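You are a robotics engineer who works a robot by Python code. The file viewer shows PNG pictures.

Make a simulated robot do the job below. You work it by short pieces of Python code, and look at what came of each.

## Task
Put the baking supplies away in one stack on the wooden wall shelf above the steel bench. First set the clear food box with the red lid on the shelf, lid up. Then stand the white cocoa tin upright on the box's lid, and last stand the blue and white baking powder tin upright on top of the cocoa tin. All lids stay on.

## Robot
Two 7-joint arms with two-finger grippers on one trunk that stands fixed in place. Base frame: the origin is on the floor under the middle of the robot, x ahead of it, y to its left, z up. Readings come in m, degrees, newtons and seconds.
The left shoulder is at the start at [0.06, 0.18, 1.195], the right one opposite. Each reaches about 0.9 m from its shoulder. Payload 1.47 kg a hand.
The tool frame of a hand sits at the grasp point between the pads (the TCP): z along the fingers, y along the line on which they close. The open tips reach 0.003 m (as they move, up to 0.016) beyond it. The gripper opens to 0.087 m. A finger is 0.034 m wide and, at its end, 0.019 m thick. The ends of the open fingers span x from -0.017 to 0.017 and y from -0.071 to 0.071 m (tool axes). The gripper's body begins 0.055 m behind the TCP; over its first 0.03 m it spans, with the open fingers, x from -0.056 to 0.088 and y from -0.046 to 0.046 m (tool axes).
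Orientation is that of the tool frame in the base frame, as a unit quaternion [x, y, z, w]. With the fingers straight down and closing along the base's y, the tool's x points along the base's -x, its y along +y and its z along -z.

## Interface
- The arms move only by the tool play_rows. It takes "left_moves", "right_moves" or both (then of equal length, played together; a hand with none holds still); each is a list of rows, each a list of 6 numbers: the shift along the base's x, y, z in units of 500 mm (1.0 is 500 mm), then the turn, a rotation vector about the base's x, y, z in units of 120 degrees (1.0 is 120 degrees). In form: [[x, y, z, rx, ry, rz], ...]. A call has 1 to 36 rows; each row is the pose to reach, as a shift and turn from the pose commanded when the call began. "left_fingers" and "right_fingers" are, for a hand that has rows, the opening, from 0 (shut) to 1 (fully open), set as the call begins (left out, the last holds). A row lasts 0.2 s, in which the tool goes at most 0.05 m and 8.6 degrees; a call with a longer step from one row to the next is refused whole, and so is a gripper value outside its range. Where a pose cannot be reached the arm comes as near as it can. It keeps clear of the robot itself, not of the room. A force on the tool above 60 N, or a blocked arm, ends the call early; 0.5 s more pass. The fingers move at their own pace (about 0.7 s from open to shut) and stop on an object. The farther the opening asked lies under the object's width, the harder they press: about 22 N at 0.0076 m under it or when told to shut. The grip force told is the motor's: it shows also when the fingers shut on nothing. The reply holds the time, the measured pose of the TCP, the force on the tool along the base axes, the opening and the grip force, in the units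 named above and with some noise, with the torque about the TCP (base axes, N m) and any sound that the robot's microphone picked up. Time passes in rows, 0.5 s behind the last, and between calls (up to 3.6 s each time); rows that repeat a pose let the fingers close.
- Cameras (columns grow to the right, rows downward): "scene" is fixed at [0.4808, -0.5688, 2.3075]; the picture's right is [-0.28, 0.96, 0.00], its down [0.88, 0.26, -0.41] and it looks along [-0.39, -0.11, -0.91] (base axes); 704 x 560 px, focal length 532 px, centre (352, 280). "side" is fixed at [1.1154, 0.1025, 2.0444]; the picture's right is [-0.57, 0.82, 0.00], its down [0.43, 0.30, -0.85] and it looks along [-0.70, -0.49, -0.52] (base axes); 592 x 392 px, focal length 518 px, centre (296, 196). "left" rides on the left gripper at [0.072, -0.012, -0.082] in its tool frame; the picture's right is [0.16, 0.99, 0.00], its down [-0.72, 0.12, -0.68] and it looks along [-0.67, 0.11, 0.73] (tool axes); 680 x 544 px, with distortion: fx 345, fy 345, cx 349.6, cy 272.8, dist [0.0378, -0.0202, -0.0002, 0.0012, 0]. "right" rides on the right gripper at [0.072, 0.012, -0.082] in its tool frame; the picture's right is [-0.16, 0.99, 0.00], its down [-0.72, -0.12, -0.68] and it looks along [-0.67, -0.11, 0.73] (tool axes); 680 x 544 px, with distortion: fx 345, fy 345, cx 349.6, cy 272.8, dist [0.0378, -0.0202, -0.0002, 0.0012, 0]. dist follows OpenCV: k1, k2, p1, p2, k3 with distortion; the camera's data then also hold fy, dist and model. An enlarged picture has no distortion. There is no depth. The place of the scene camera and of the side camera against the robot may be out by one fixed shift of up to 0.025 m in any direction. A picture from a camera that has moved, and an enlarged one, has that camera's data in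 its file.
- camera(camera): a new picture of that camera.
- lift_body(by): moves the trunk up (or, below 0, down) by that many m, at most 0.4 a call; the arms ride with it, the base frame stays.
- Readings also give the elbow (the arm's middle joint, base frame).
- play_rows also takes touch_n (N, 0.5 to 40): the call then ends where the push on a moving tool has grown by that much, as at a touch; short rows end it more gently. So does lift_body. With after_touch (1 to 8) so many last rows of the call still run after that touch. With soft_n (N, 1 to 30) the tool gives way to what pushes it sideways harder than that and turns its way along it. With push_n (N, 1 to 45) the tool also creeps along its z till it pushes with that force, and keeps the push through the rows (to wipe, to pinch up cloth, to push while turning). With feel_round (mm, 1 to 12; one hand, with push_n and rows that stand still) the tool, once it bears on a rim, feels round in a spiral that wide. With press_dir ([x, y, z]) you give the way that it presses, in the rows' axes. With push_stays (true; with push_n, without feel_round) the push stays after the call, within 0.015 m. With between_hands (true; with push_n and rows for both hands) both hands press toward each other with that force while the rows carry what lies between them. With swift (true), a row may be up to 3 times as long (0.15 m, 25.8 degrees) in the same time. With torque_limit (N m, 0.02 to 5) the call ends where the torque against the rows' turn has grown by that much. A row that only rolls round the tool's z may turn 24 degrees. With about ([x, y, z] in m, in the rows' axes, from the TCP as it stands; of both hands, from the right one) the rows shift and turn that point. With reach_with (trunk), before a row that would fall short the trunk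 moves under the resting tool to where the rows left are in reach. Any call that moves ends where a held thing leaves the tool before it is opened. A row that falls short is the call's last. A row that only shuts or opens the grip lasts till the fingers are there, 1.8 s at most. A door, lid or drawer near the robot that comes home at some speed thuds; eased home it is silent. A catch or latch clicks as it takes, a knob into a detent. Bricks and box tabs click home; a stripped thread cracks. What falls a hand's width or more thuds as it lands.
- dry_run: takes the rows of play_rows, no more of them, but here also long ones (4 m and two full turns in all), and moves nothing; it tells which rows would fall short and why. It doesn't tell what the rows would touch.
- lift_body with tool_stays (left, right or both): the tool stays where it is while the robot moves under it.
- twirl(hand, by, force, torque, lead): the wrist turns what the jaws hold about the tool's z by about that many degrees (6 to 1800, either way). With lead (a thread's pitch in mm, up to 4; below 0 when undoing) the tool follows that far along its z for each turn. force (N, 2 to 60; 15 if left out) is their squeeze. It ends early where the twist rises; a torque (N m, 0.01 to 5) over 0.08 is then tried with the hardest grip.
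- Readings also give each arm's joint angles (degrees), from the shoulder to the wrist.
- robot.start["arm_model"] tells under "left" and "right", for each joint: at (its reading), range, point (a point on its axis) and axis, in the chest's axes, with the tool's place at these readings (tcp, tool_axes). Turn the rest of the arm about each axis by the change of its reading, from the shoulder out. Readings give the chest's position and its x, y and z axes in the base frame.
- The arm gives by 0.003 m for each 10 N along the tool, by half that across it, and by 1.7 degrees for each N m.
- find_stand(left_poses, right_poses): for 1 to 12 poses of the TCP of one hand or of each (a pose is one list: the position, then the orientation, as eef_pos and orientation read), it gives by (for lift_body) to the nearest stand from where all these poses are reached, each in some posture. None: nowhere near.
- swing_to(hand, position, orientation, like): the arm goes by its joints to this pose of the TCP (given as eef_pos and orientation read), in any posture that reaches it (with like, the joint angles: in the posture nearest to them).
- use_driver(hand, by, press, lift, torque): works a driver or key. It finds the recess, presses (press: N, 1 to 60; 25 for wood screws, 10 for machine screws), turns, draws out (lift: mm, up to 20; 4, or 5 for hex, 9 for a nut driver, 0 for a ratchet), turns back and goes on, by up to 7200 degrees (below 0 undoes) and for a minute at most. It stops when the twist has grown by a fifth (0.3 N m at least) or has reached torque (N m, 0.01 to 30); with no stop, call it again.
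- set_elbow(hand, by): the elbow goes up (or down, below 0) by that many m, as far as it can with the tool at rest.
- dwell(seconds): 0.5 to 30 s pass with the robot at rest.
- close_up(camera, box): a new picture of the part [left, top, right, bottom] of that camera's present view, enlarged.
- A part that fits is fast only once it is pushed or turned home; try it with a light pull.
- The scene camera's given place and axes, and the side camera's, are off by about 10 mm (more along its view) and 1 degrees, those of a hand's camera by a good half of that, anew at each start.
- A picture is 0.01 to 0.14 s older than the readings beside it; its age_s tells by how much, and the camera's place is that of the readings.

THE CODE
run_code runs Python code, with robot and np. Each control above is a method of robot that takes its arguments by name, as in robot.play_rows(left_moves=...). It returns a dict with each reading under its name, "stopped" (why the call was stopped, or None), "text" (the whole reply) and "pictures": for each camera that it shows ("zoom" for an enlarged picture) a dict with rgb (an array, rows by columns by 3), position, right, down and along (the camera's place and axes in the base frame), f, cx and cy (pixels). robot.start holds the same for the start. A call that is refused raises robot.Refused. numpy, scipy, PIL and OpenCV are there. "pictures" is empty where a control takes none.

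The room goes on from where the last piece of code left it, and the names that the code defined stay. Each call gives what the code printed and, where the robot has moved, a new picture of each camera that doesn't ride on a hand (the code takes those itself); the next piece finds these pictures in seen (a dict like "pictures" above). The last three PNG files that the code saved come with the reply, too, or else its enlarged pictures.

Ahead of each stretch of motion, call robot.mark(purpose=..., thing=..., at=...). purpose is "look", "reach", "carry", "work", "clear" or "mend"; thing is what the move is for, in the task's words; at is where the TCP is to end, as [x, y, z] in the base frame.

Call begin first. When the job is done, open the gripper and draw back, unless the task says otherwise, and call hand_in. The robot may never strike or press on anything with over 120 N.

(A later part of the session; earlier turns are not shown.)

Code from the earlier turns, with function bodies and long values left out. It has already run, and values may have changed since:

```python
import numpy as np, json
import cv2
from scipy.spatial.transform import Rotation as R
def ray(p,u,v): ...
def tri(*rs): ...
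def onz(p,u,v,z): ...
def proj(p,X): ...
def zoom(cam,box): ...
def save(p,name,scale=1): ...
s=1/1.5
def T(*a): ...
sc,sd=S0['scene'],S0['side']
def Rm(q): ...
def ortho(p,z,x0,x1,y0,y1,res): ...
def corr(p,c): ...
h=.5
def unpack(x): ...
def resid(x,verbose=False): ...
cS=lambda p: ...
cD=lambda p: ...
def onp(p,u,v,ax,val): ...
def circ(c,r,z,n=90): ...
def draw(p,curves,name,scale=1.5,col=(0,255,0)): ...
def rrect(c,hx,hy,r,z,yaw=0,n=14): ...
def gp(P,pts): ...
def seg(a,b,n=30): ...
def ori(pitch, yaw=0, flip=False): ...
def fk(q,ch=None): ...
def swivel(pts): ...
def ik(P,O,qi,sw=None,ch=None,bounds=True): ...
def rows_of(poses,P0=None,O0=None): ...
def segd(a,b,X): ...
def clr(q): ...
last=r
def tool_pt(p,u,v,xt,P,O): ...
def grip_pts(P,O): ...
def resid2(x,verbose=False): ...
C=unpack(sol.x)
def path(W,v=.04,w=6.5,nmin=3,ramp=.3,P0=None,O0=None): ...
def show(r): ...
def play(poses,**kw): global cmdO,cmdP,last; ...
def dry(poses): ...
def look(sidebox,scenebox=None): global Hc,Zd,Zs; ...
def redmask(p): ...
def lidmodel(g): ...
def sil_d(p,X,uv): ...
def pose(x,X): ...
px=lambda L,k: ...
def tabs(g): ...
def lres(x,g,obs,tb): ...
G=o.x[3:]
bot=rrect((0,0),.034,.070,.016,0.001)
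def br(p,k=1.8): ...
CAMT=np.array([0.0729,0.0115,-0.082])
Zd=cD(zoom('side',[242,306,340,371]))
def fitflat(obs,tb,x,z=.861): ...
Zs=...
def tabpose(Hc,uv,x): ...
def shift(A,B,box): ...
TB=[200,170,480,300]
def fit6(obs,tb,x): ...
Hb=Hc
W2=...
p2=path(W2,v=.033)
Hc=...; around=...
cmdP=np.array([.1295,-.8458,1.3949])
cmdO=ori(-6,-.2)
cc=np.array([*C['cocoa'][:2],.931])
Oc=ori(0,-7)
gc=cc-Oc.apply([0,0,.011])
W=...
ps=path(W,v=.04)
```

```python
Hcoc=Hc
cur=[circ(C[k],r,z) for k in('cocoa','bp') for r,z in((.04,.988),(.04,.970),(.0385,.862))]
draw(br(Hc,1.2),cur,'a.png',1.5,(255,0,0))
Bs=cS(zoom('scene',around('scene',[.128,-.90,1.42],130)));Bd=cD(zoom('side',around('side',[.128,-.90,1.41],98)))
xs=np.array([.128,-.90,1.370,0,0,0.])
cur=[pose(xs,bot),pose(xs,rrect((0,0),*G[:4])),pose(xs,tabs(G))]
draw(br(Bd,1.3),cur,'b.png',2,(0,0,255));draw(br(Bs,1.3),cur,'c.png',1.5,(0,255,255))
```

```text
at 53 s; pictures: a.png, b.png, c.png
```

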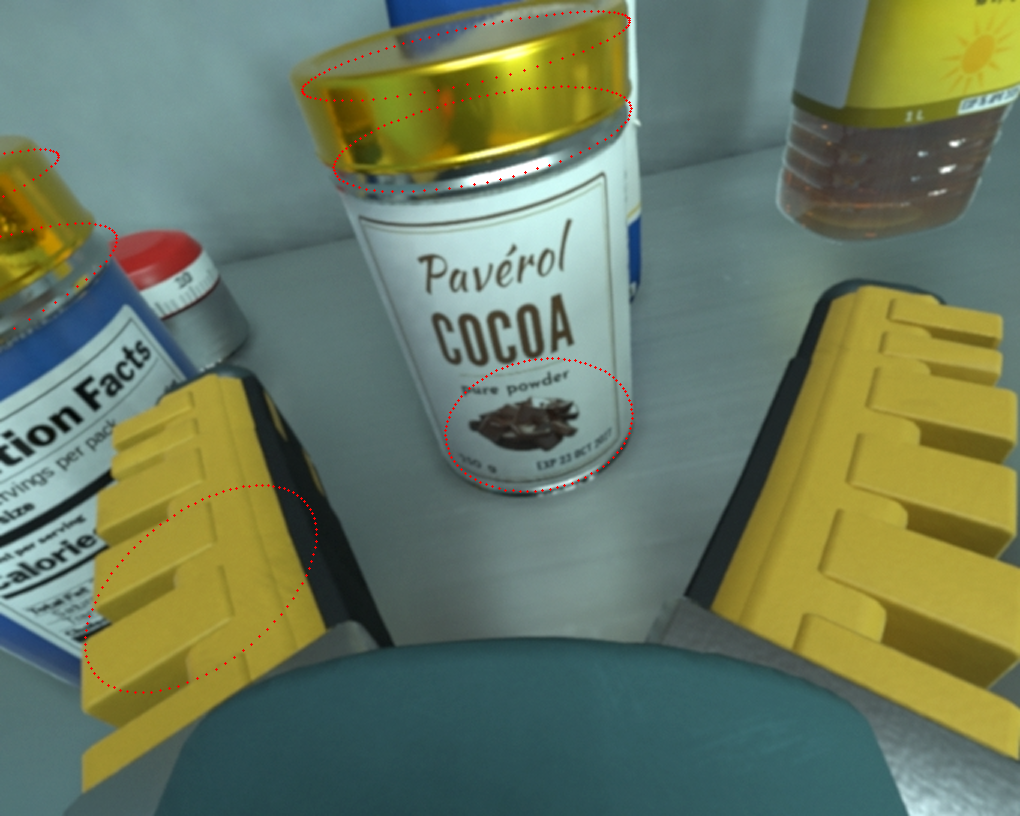

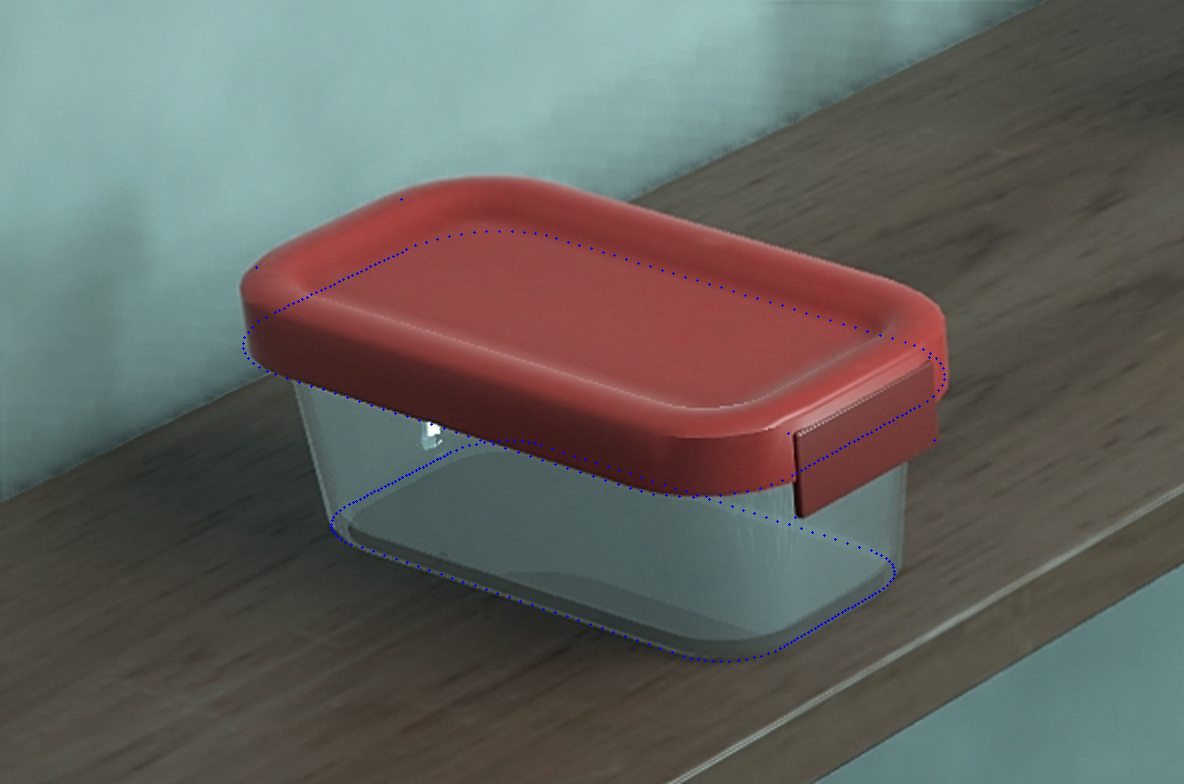

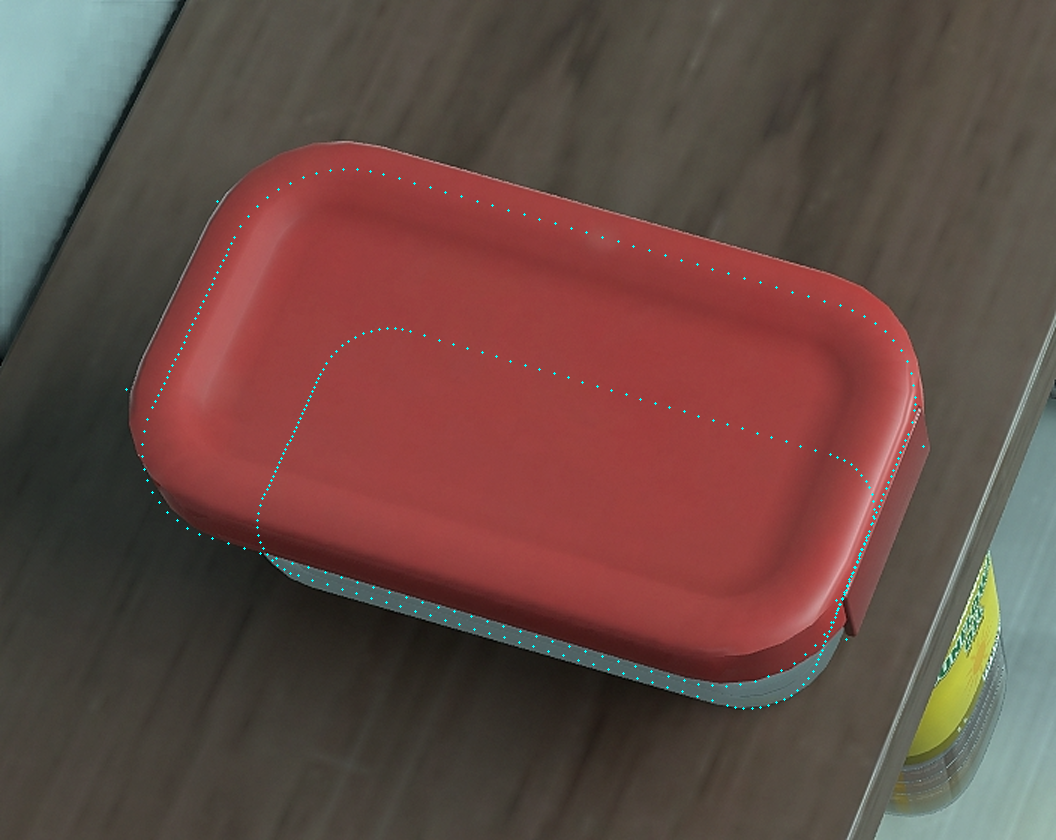

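```python
gc=np.array([.170,-.805,.931])
r=play(path([(gc,Oc)],v=.014),touch_n=3)
if not r['stopped']:
    play([(cmdP,cmdO)],right_fingers=0.058/.087)
look(around('side',[.17,-.78,.93],150),around('scene',[.17,-.76,.95],180));save(br(Zd)['rgb'],'b.png',2);save(br(Hc,1.4),'a.png',1.5)
```

```text
stopped None t 55.8
  right_eef_pos [0.1716, -0.8036, 0.9317]
  right_ft_force [-0.2, 0.6, -0.1]
  right_moment [0.0, 0.0, -0.02]
  right_opening 0.0818
  right_grip_force 1.3
  right_joint angles [33.2, 82.0, -66.1, 95.6, 49.4, -52.1, -144.3]
  right_elbow [0.3443, -0.4061, 1.1493]
  chest position [0.0299, 0.0004, 1.1956]
  pitch,yaw,roll [-0.  -7.1  0. ]
  * right joints allow a turn about the tool's z of: [360.0, -70.0]
stopped None t 56.6
  right_eef_pos [0.1714, -0.8038, 0.9317]
  right_ft_force [-0.9, 0.1, 0.1]
  right_moment [0.02, 0.01, -0.05]
  right_opening 0.067
  right_grip_force 18.2
  right_joint angles [33.2, 82.0, -66.1, 95.6, 49.5, -52.1, -144.4]
  right_elbow [0.3443, -0.4061, 1.1493]
  chest position [0.0299, 0.0004, 1.1956]
  pitch,yaw,roll [-0.  -7.1  0. ]
  * right joints allow a turn about the tool's z of: [360.0, -70.0]
at 57 s; pictures: scene, side, c.png, b.png, a.png
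```

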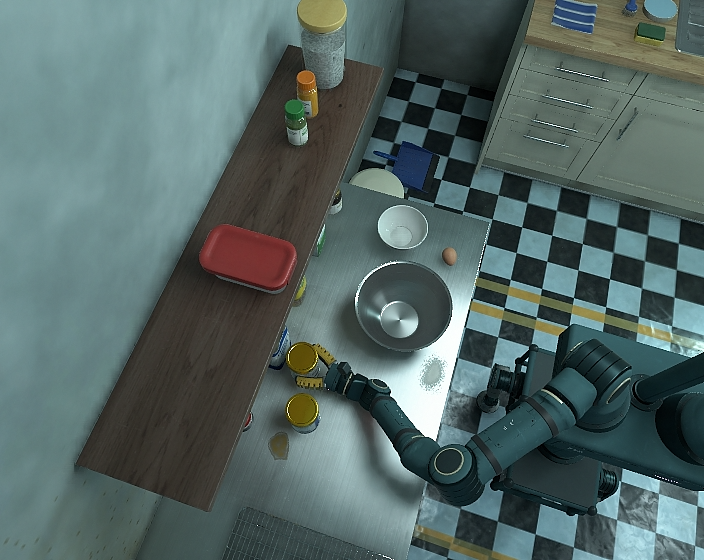

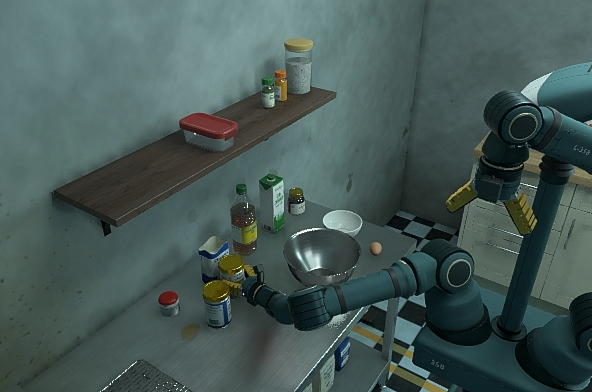

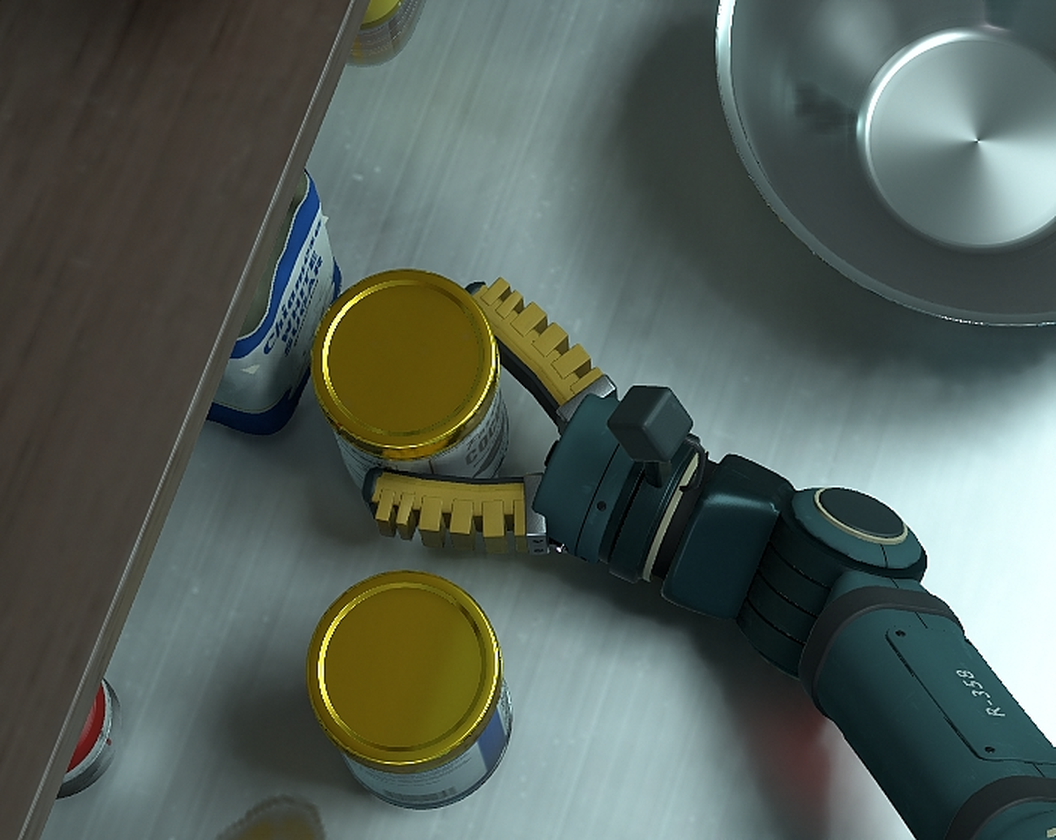

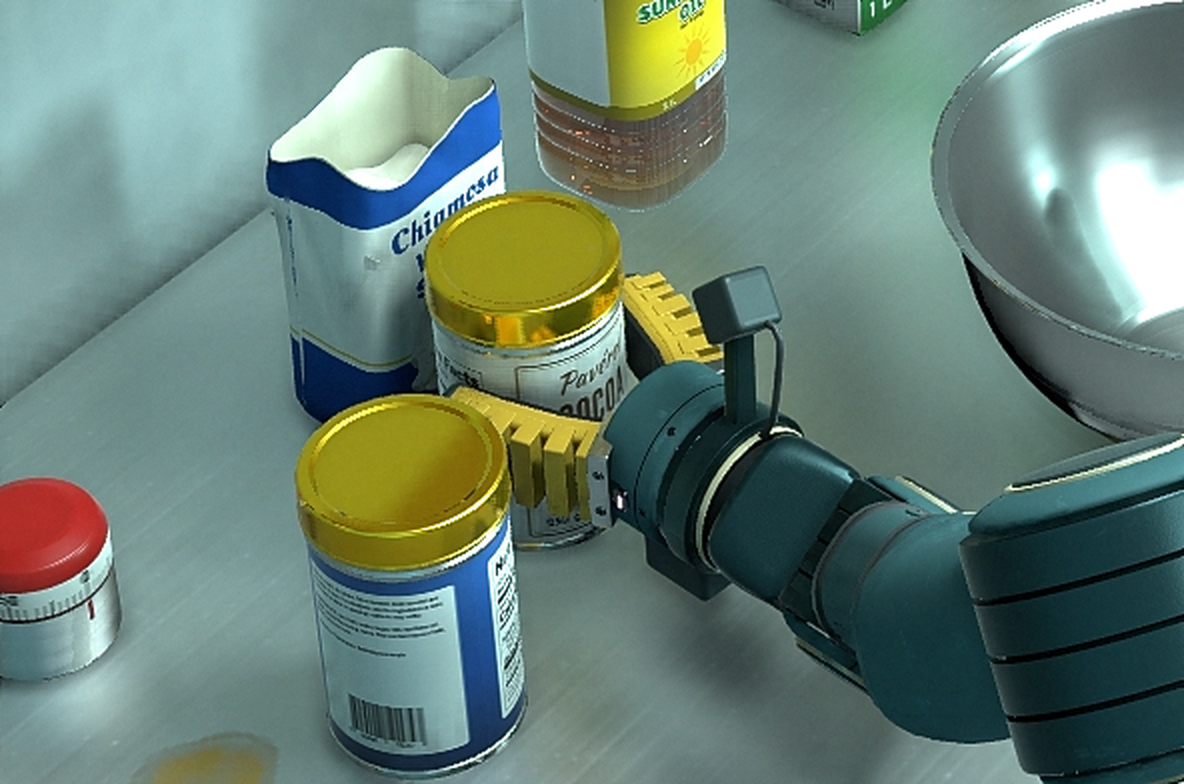

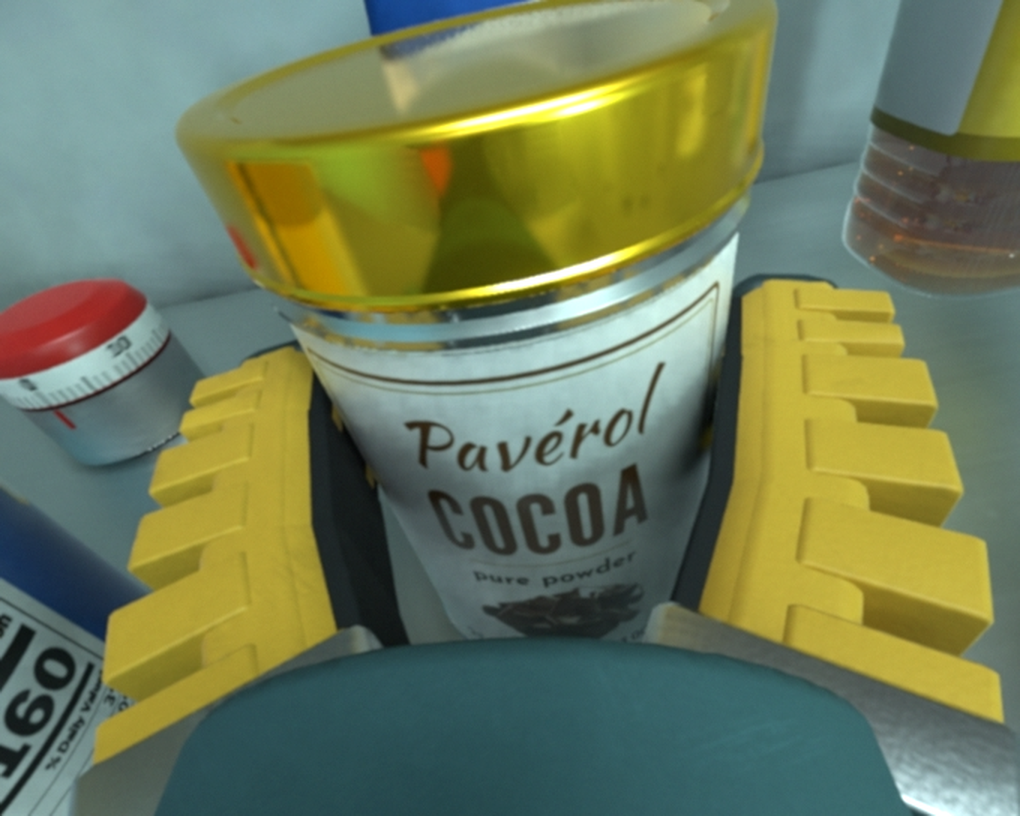

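```python
Pm=np.array(last['right_eef_pos']);tc=T((Zs,406,359,s),(Zd,523,252,h));print(tc,Oc.inv().apply(tc[0]-Pm))
H0=robot.camera(camera='right')['pictures']['right']
cmdP=cmdP+[.0008,.0008,.0003]
robot.mark(purpose='carry',thing='white cocoa tin',at=[.128,-.888,1.505])
play(path([([.172,-.797,.957],Oc)],v=.012))
Hc=robot.camera(camera='right')['pictures']['right'];LB=[270,260,440,380];print(shift(H0,Hc,LB));save(br(Hc,1.4),'a.png',1.5)
```

```text
(array([ 0.1688, -0.8153,  0.9892]), [np.float64(0.0002591592955378906), np.float64(0.00025915929553817094)]) [0.0575 0.0012 0.0118]
stopped None t 57.7
  right_eef_pos [0.1721, -0.7968, 0.9574]
  right_ft_force [0.1, -0.2, -3.0]
  right_moment [0.04, 0.01, -0.04]
  right_opening 0.067
  right_grip_force 18.0
  right_joint angles [30.6, 79.3, -67.5, 100.2, 46.7, -52.2, -142.6]
  right_elbow [0.354, -0.3964, 1.1739]
  chest position [0.0299, 0.0001, 1.1956]
  pitch,yaw,roll [ 0.2 -7.1  0.1]
  * right joints allow a turn about the tool's z of: [360.0, -80.0]
(0, 0, 0.99)
at 58 s; pictures: scene, side, a.png
```

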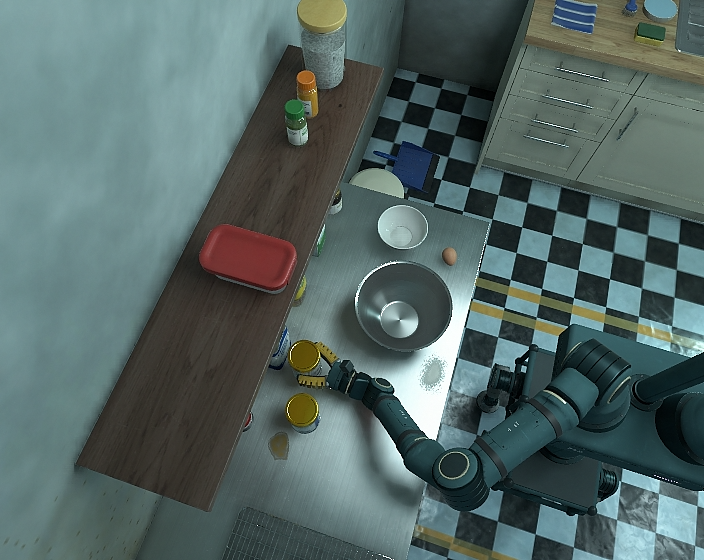

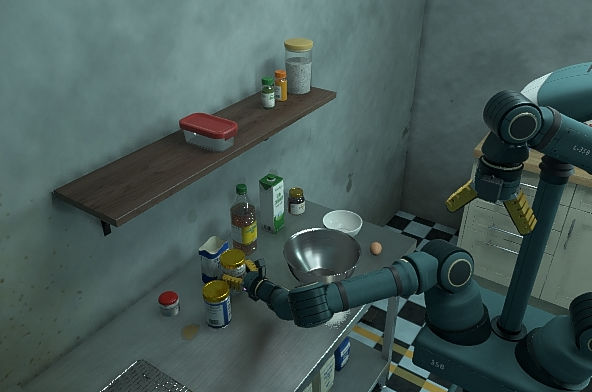

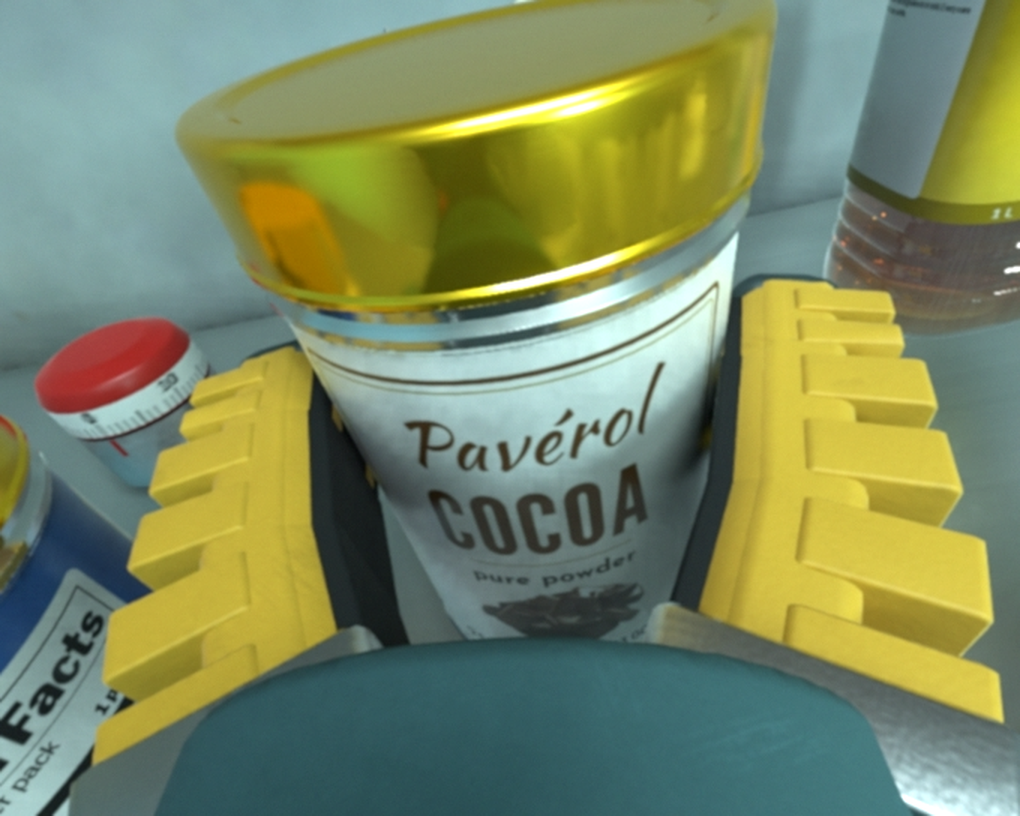

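```python
W=[([.185,-.745,1.06],Oc),([.215,-.715,1.22],ori(0,-4)),([.22,-.715,1.44],ori(0,-1)),([.20,-.738,1.535],ori(0)),([.15,-.835,1.543],ori(0)),([.1275,-.887,1.524],ori(0))]
ps=path(W,v=.035)
print([(P.round(3)[1:]).tolist() for P,O in ps if P[1]<-.725 and P[2]>1.2])
if dry(ps+[([.1275,-.887,1.50],ori(0))]):
    play(ps)
    look(around('side',[.128,-.87,1.47],140),around('scene',[.128,-.87,1.48],200));save(br(Zd,1.4)['rgb'],'b.png',2);save(br(Hc,1.2),'a.png',1.5)
    print(shift(H0,Hc,LB))
```

```text
[[-0.739, 1.535], [-0.768, 1.54], [-0.798, 1.542], [-0.829, 1.543], [-0.855, 1.539], [-0.873, 1.531], [-0.883, 1.526], [-0.887, 1.524]]
28 every row is in reach
stopped stopped in row 14 (right hand): the held thing left the tool; the commanded pose is now the measured one t 60.8
  right_eef_pos [0.2188, -0.7148, 1.327]
  right_ft_force [-0.6, -0.9, 1.2]
  right_moment [-0.03, -0.01, 0.0]
  right_opening 0.06
  right_grip_force 3.3
  right_joint angles [-19.1, 46.5, -112.1, 122.5, 13.7, -32.3, -148.2]
  right_elbow [0.3112, -0.2219, 1.4563]
  chest position [0.03, 0.0007, 1.1965]
  pitch,yaw,roll [ 0.  -2.4 -0.1]
  * right joints allow a turn about the tool's z of: [360.0, -130.0]
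  * heard: thud, thud
  * stopped in row 14 (right hand): the held thing left the tool; the commanded pose is now the measured one
(-238, 147, 0.62)
at 61 s; pictures: scene, side, c.png, b.png, a.png
```

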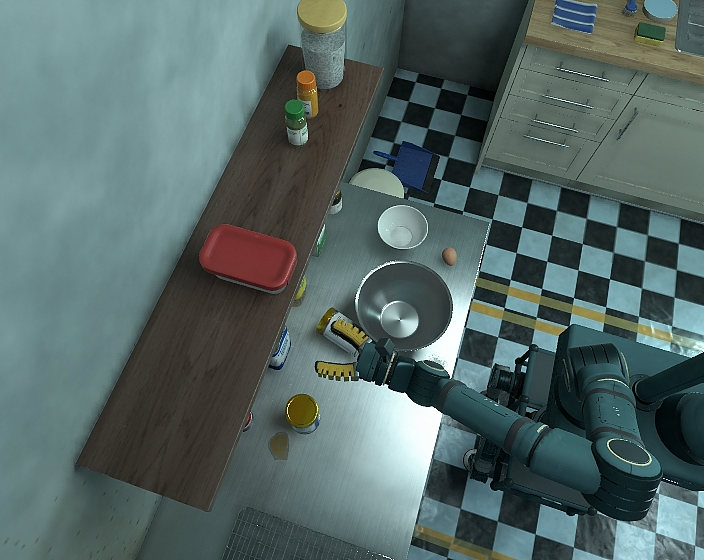

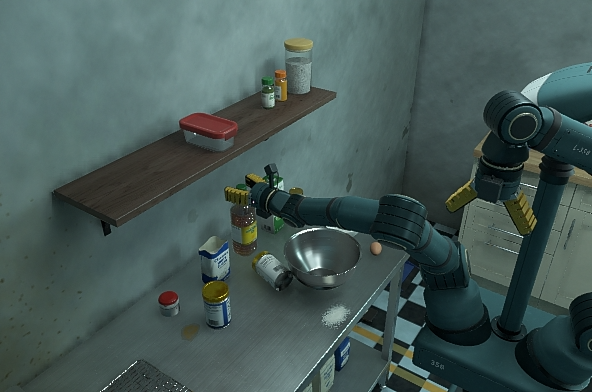

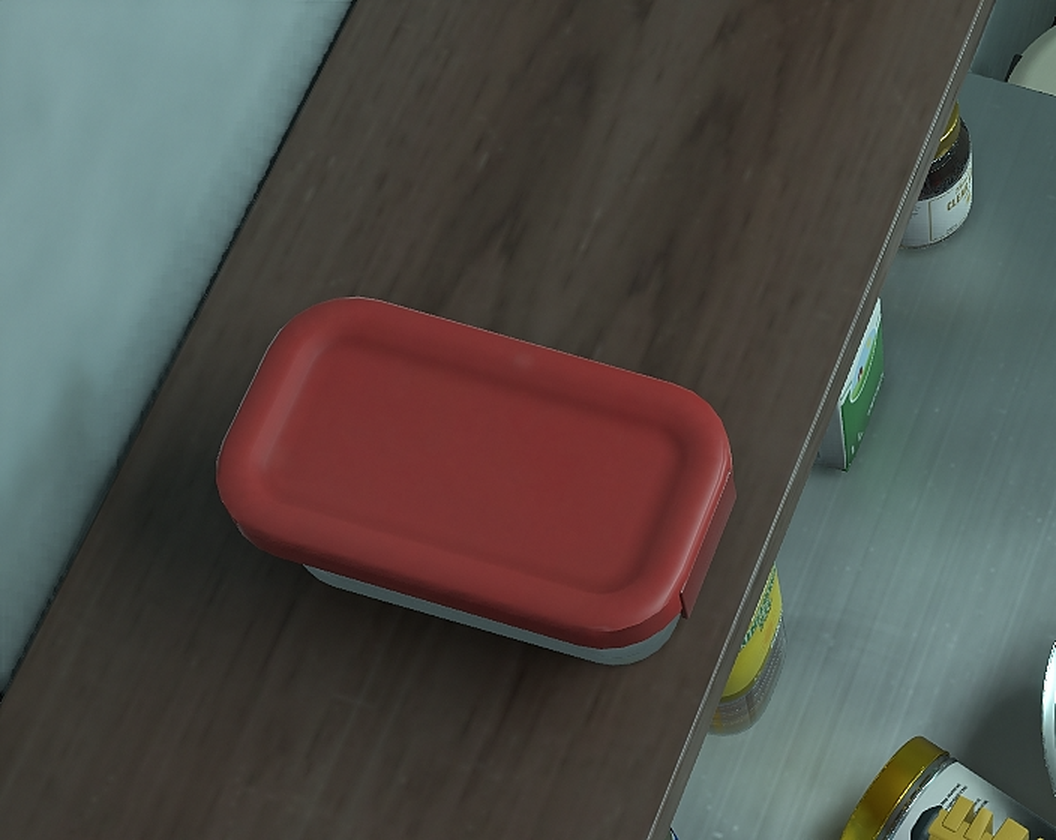

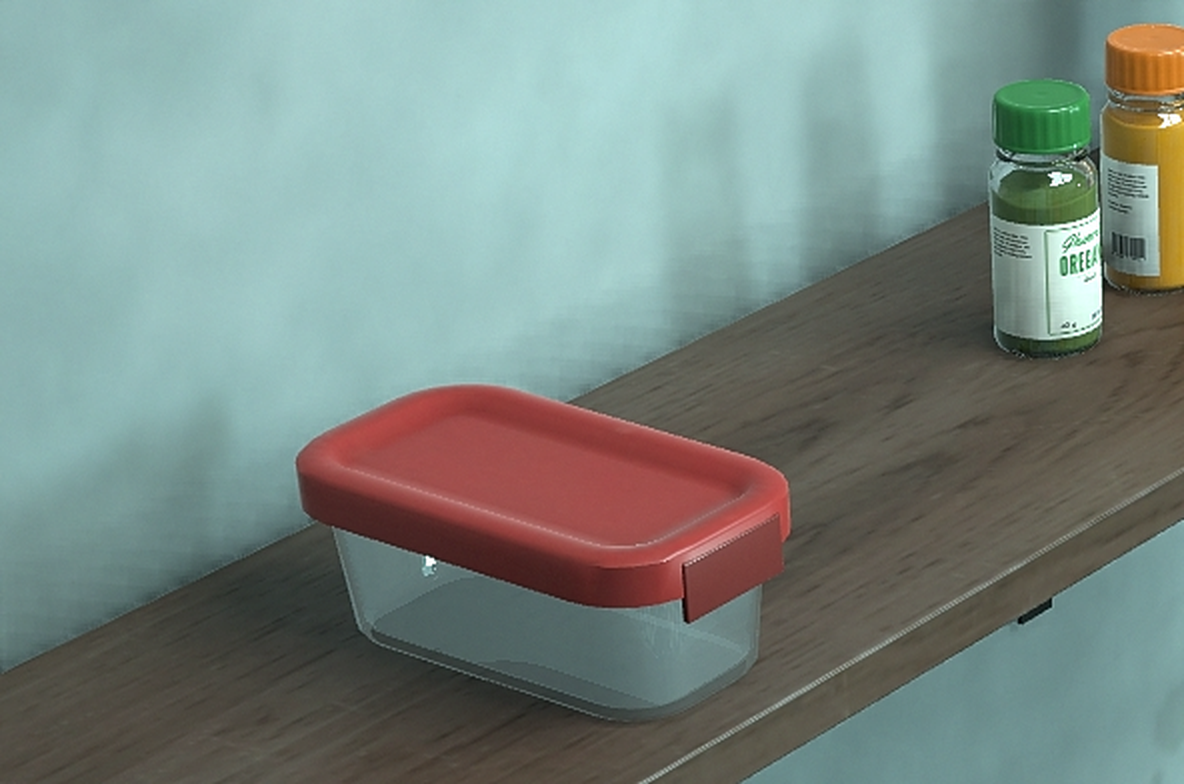

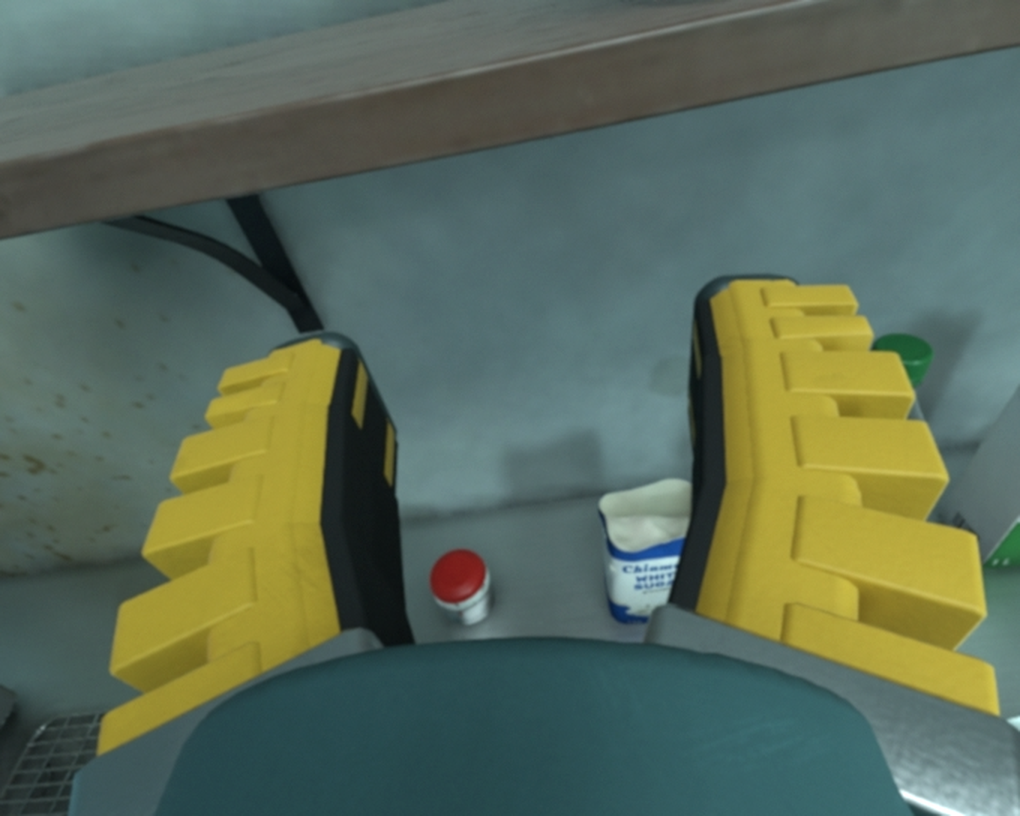

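```python
Zd=cD(zoom('side',[190,200,390,333]));save(br(Zd,1.5),'a.png',2)
Zs=cS(zoom('scene',[260,245,490,430]));save(Zs,'b.png',1.5)
sc_now=robot.camera(camera='scene')['pictures']['scene'];sd_now=robot.camera(camera='side')['pictures']['side']
def diffim(a,b):
    A=cv2.cvtColor(np.ascontiguousarray(a['rgb']),cv2.COLOR_RGB2GRAY);B=cv2.cvtColor(np.ascontiguousarray(b['rgb']),cv2.COLOR_RGB2GRAY);return np.dstack([A,B,B])
save(np.hstack([diffim(sc,sc_now)[170:470,220:500],diffim(sd,sd_now)[92:392,140:430]]),'c.png',2.4)
```

```text
at 61 s; pictures: a.png, b.png, c.png
```

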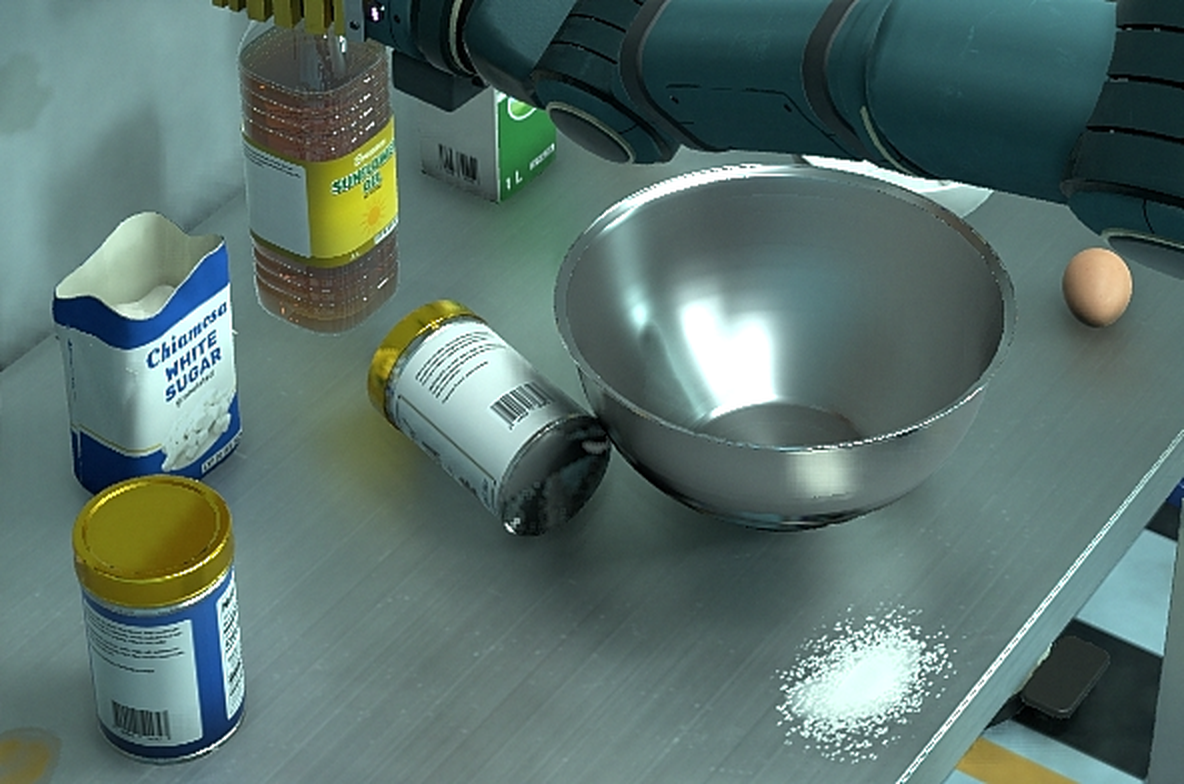

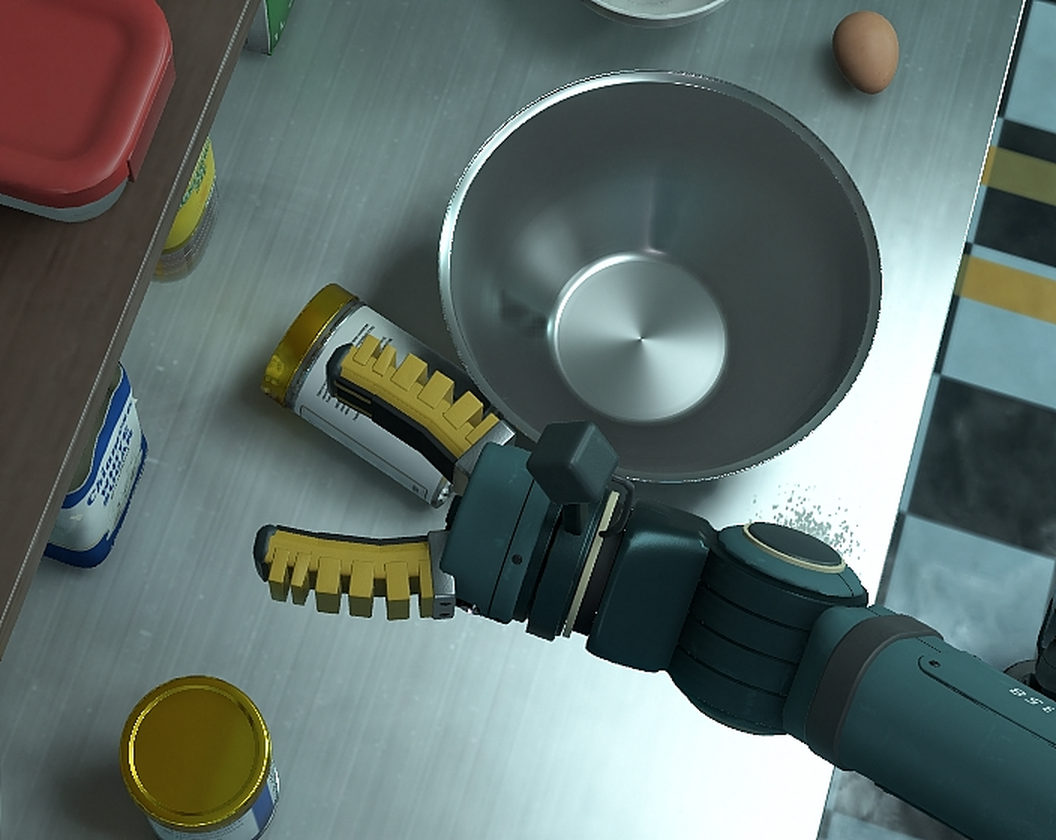

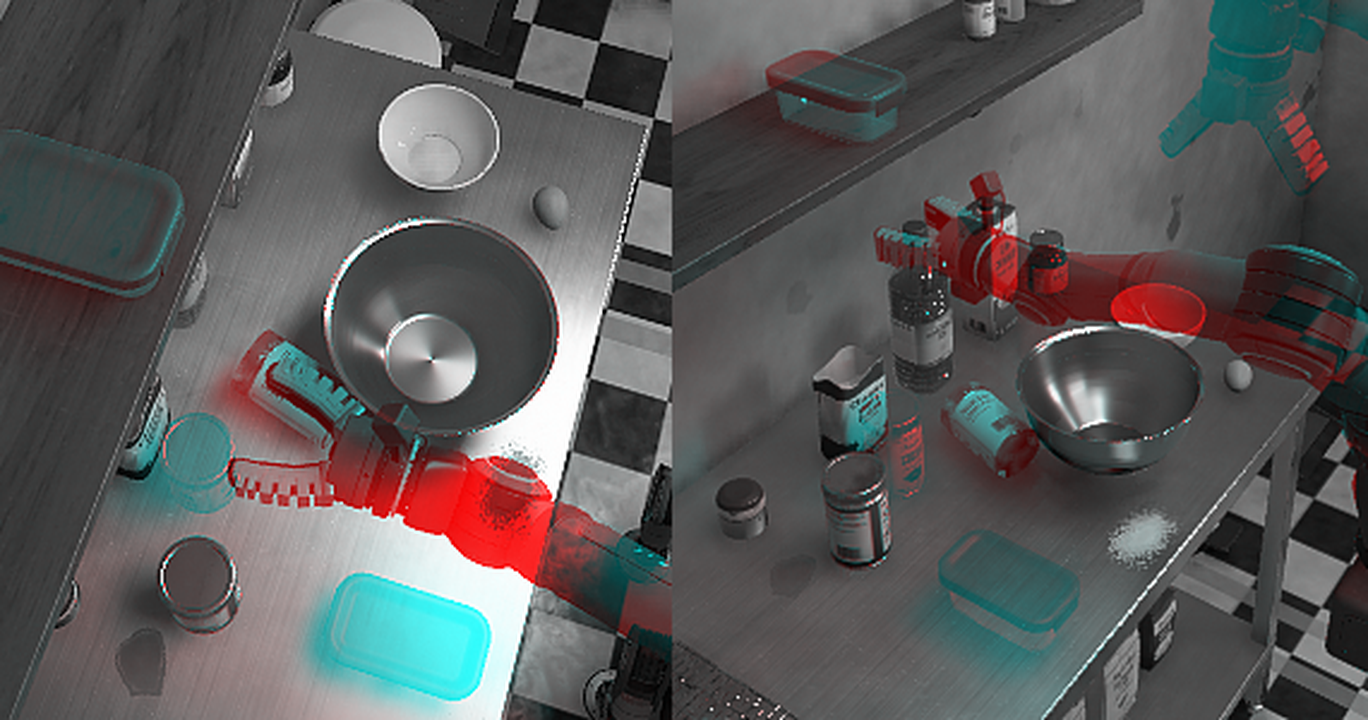

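```python
Pm=np.array(last['right_eef_pos']);Om=R.from_quat(last['right_orientation'])
Fs=cS(zoom('scene',around('scene',Pm+[0,.02,0],100)));save(br(Fs,1.6),'a.png',2)
Hc=robot.camera(camera='right')['pictures']['right']
Fh=zoom('right',[130,150,600,470]);save((255*(Fh['rgb']/255.)**.5).astype('u1'),'b.png',2)
Zd=cD(zoom('side',[225,238,323,303]));save(br(Zd,1.5),'c.png',2)
print(Hc['position']-Om.apply(CAMT))
```

```text
[ 0.2193 -0.7146  1.3266]
at 61 s; pictures: a.png, b.png, c.png
```

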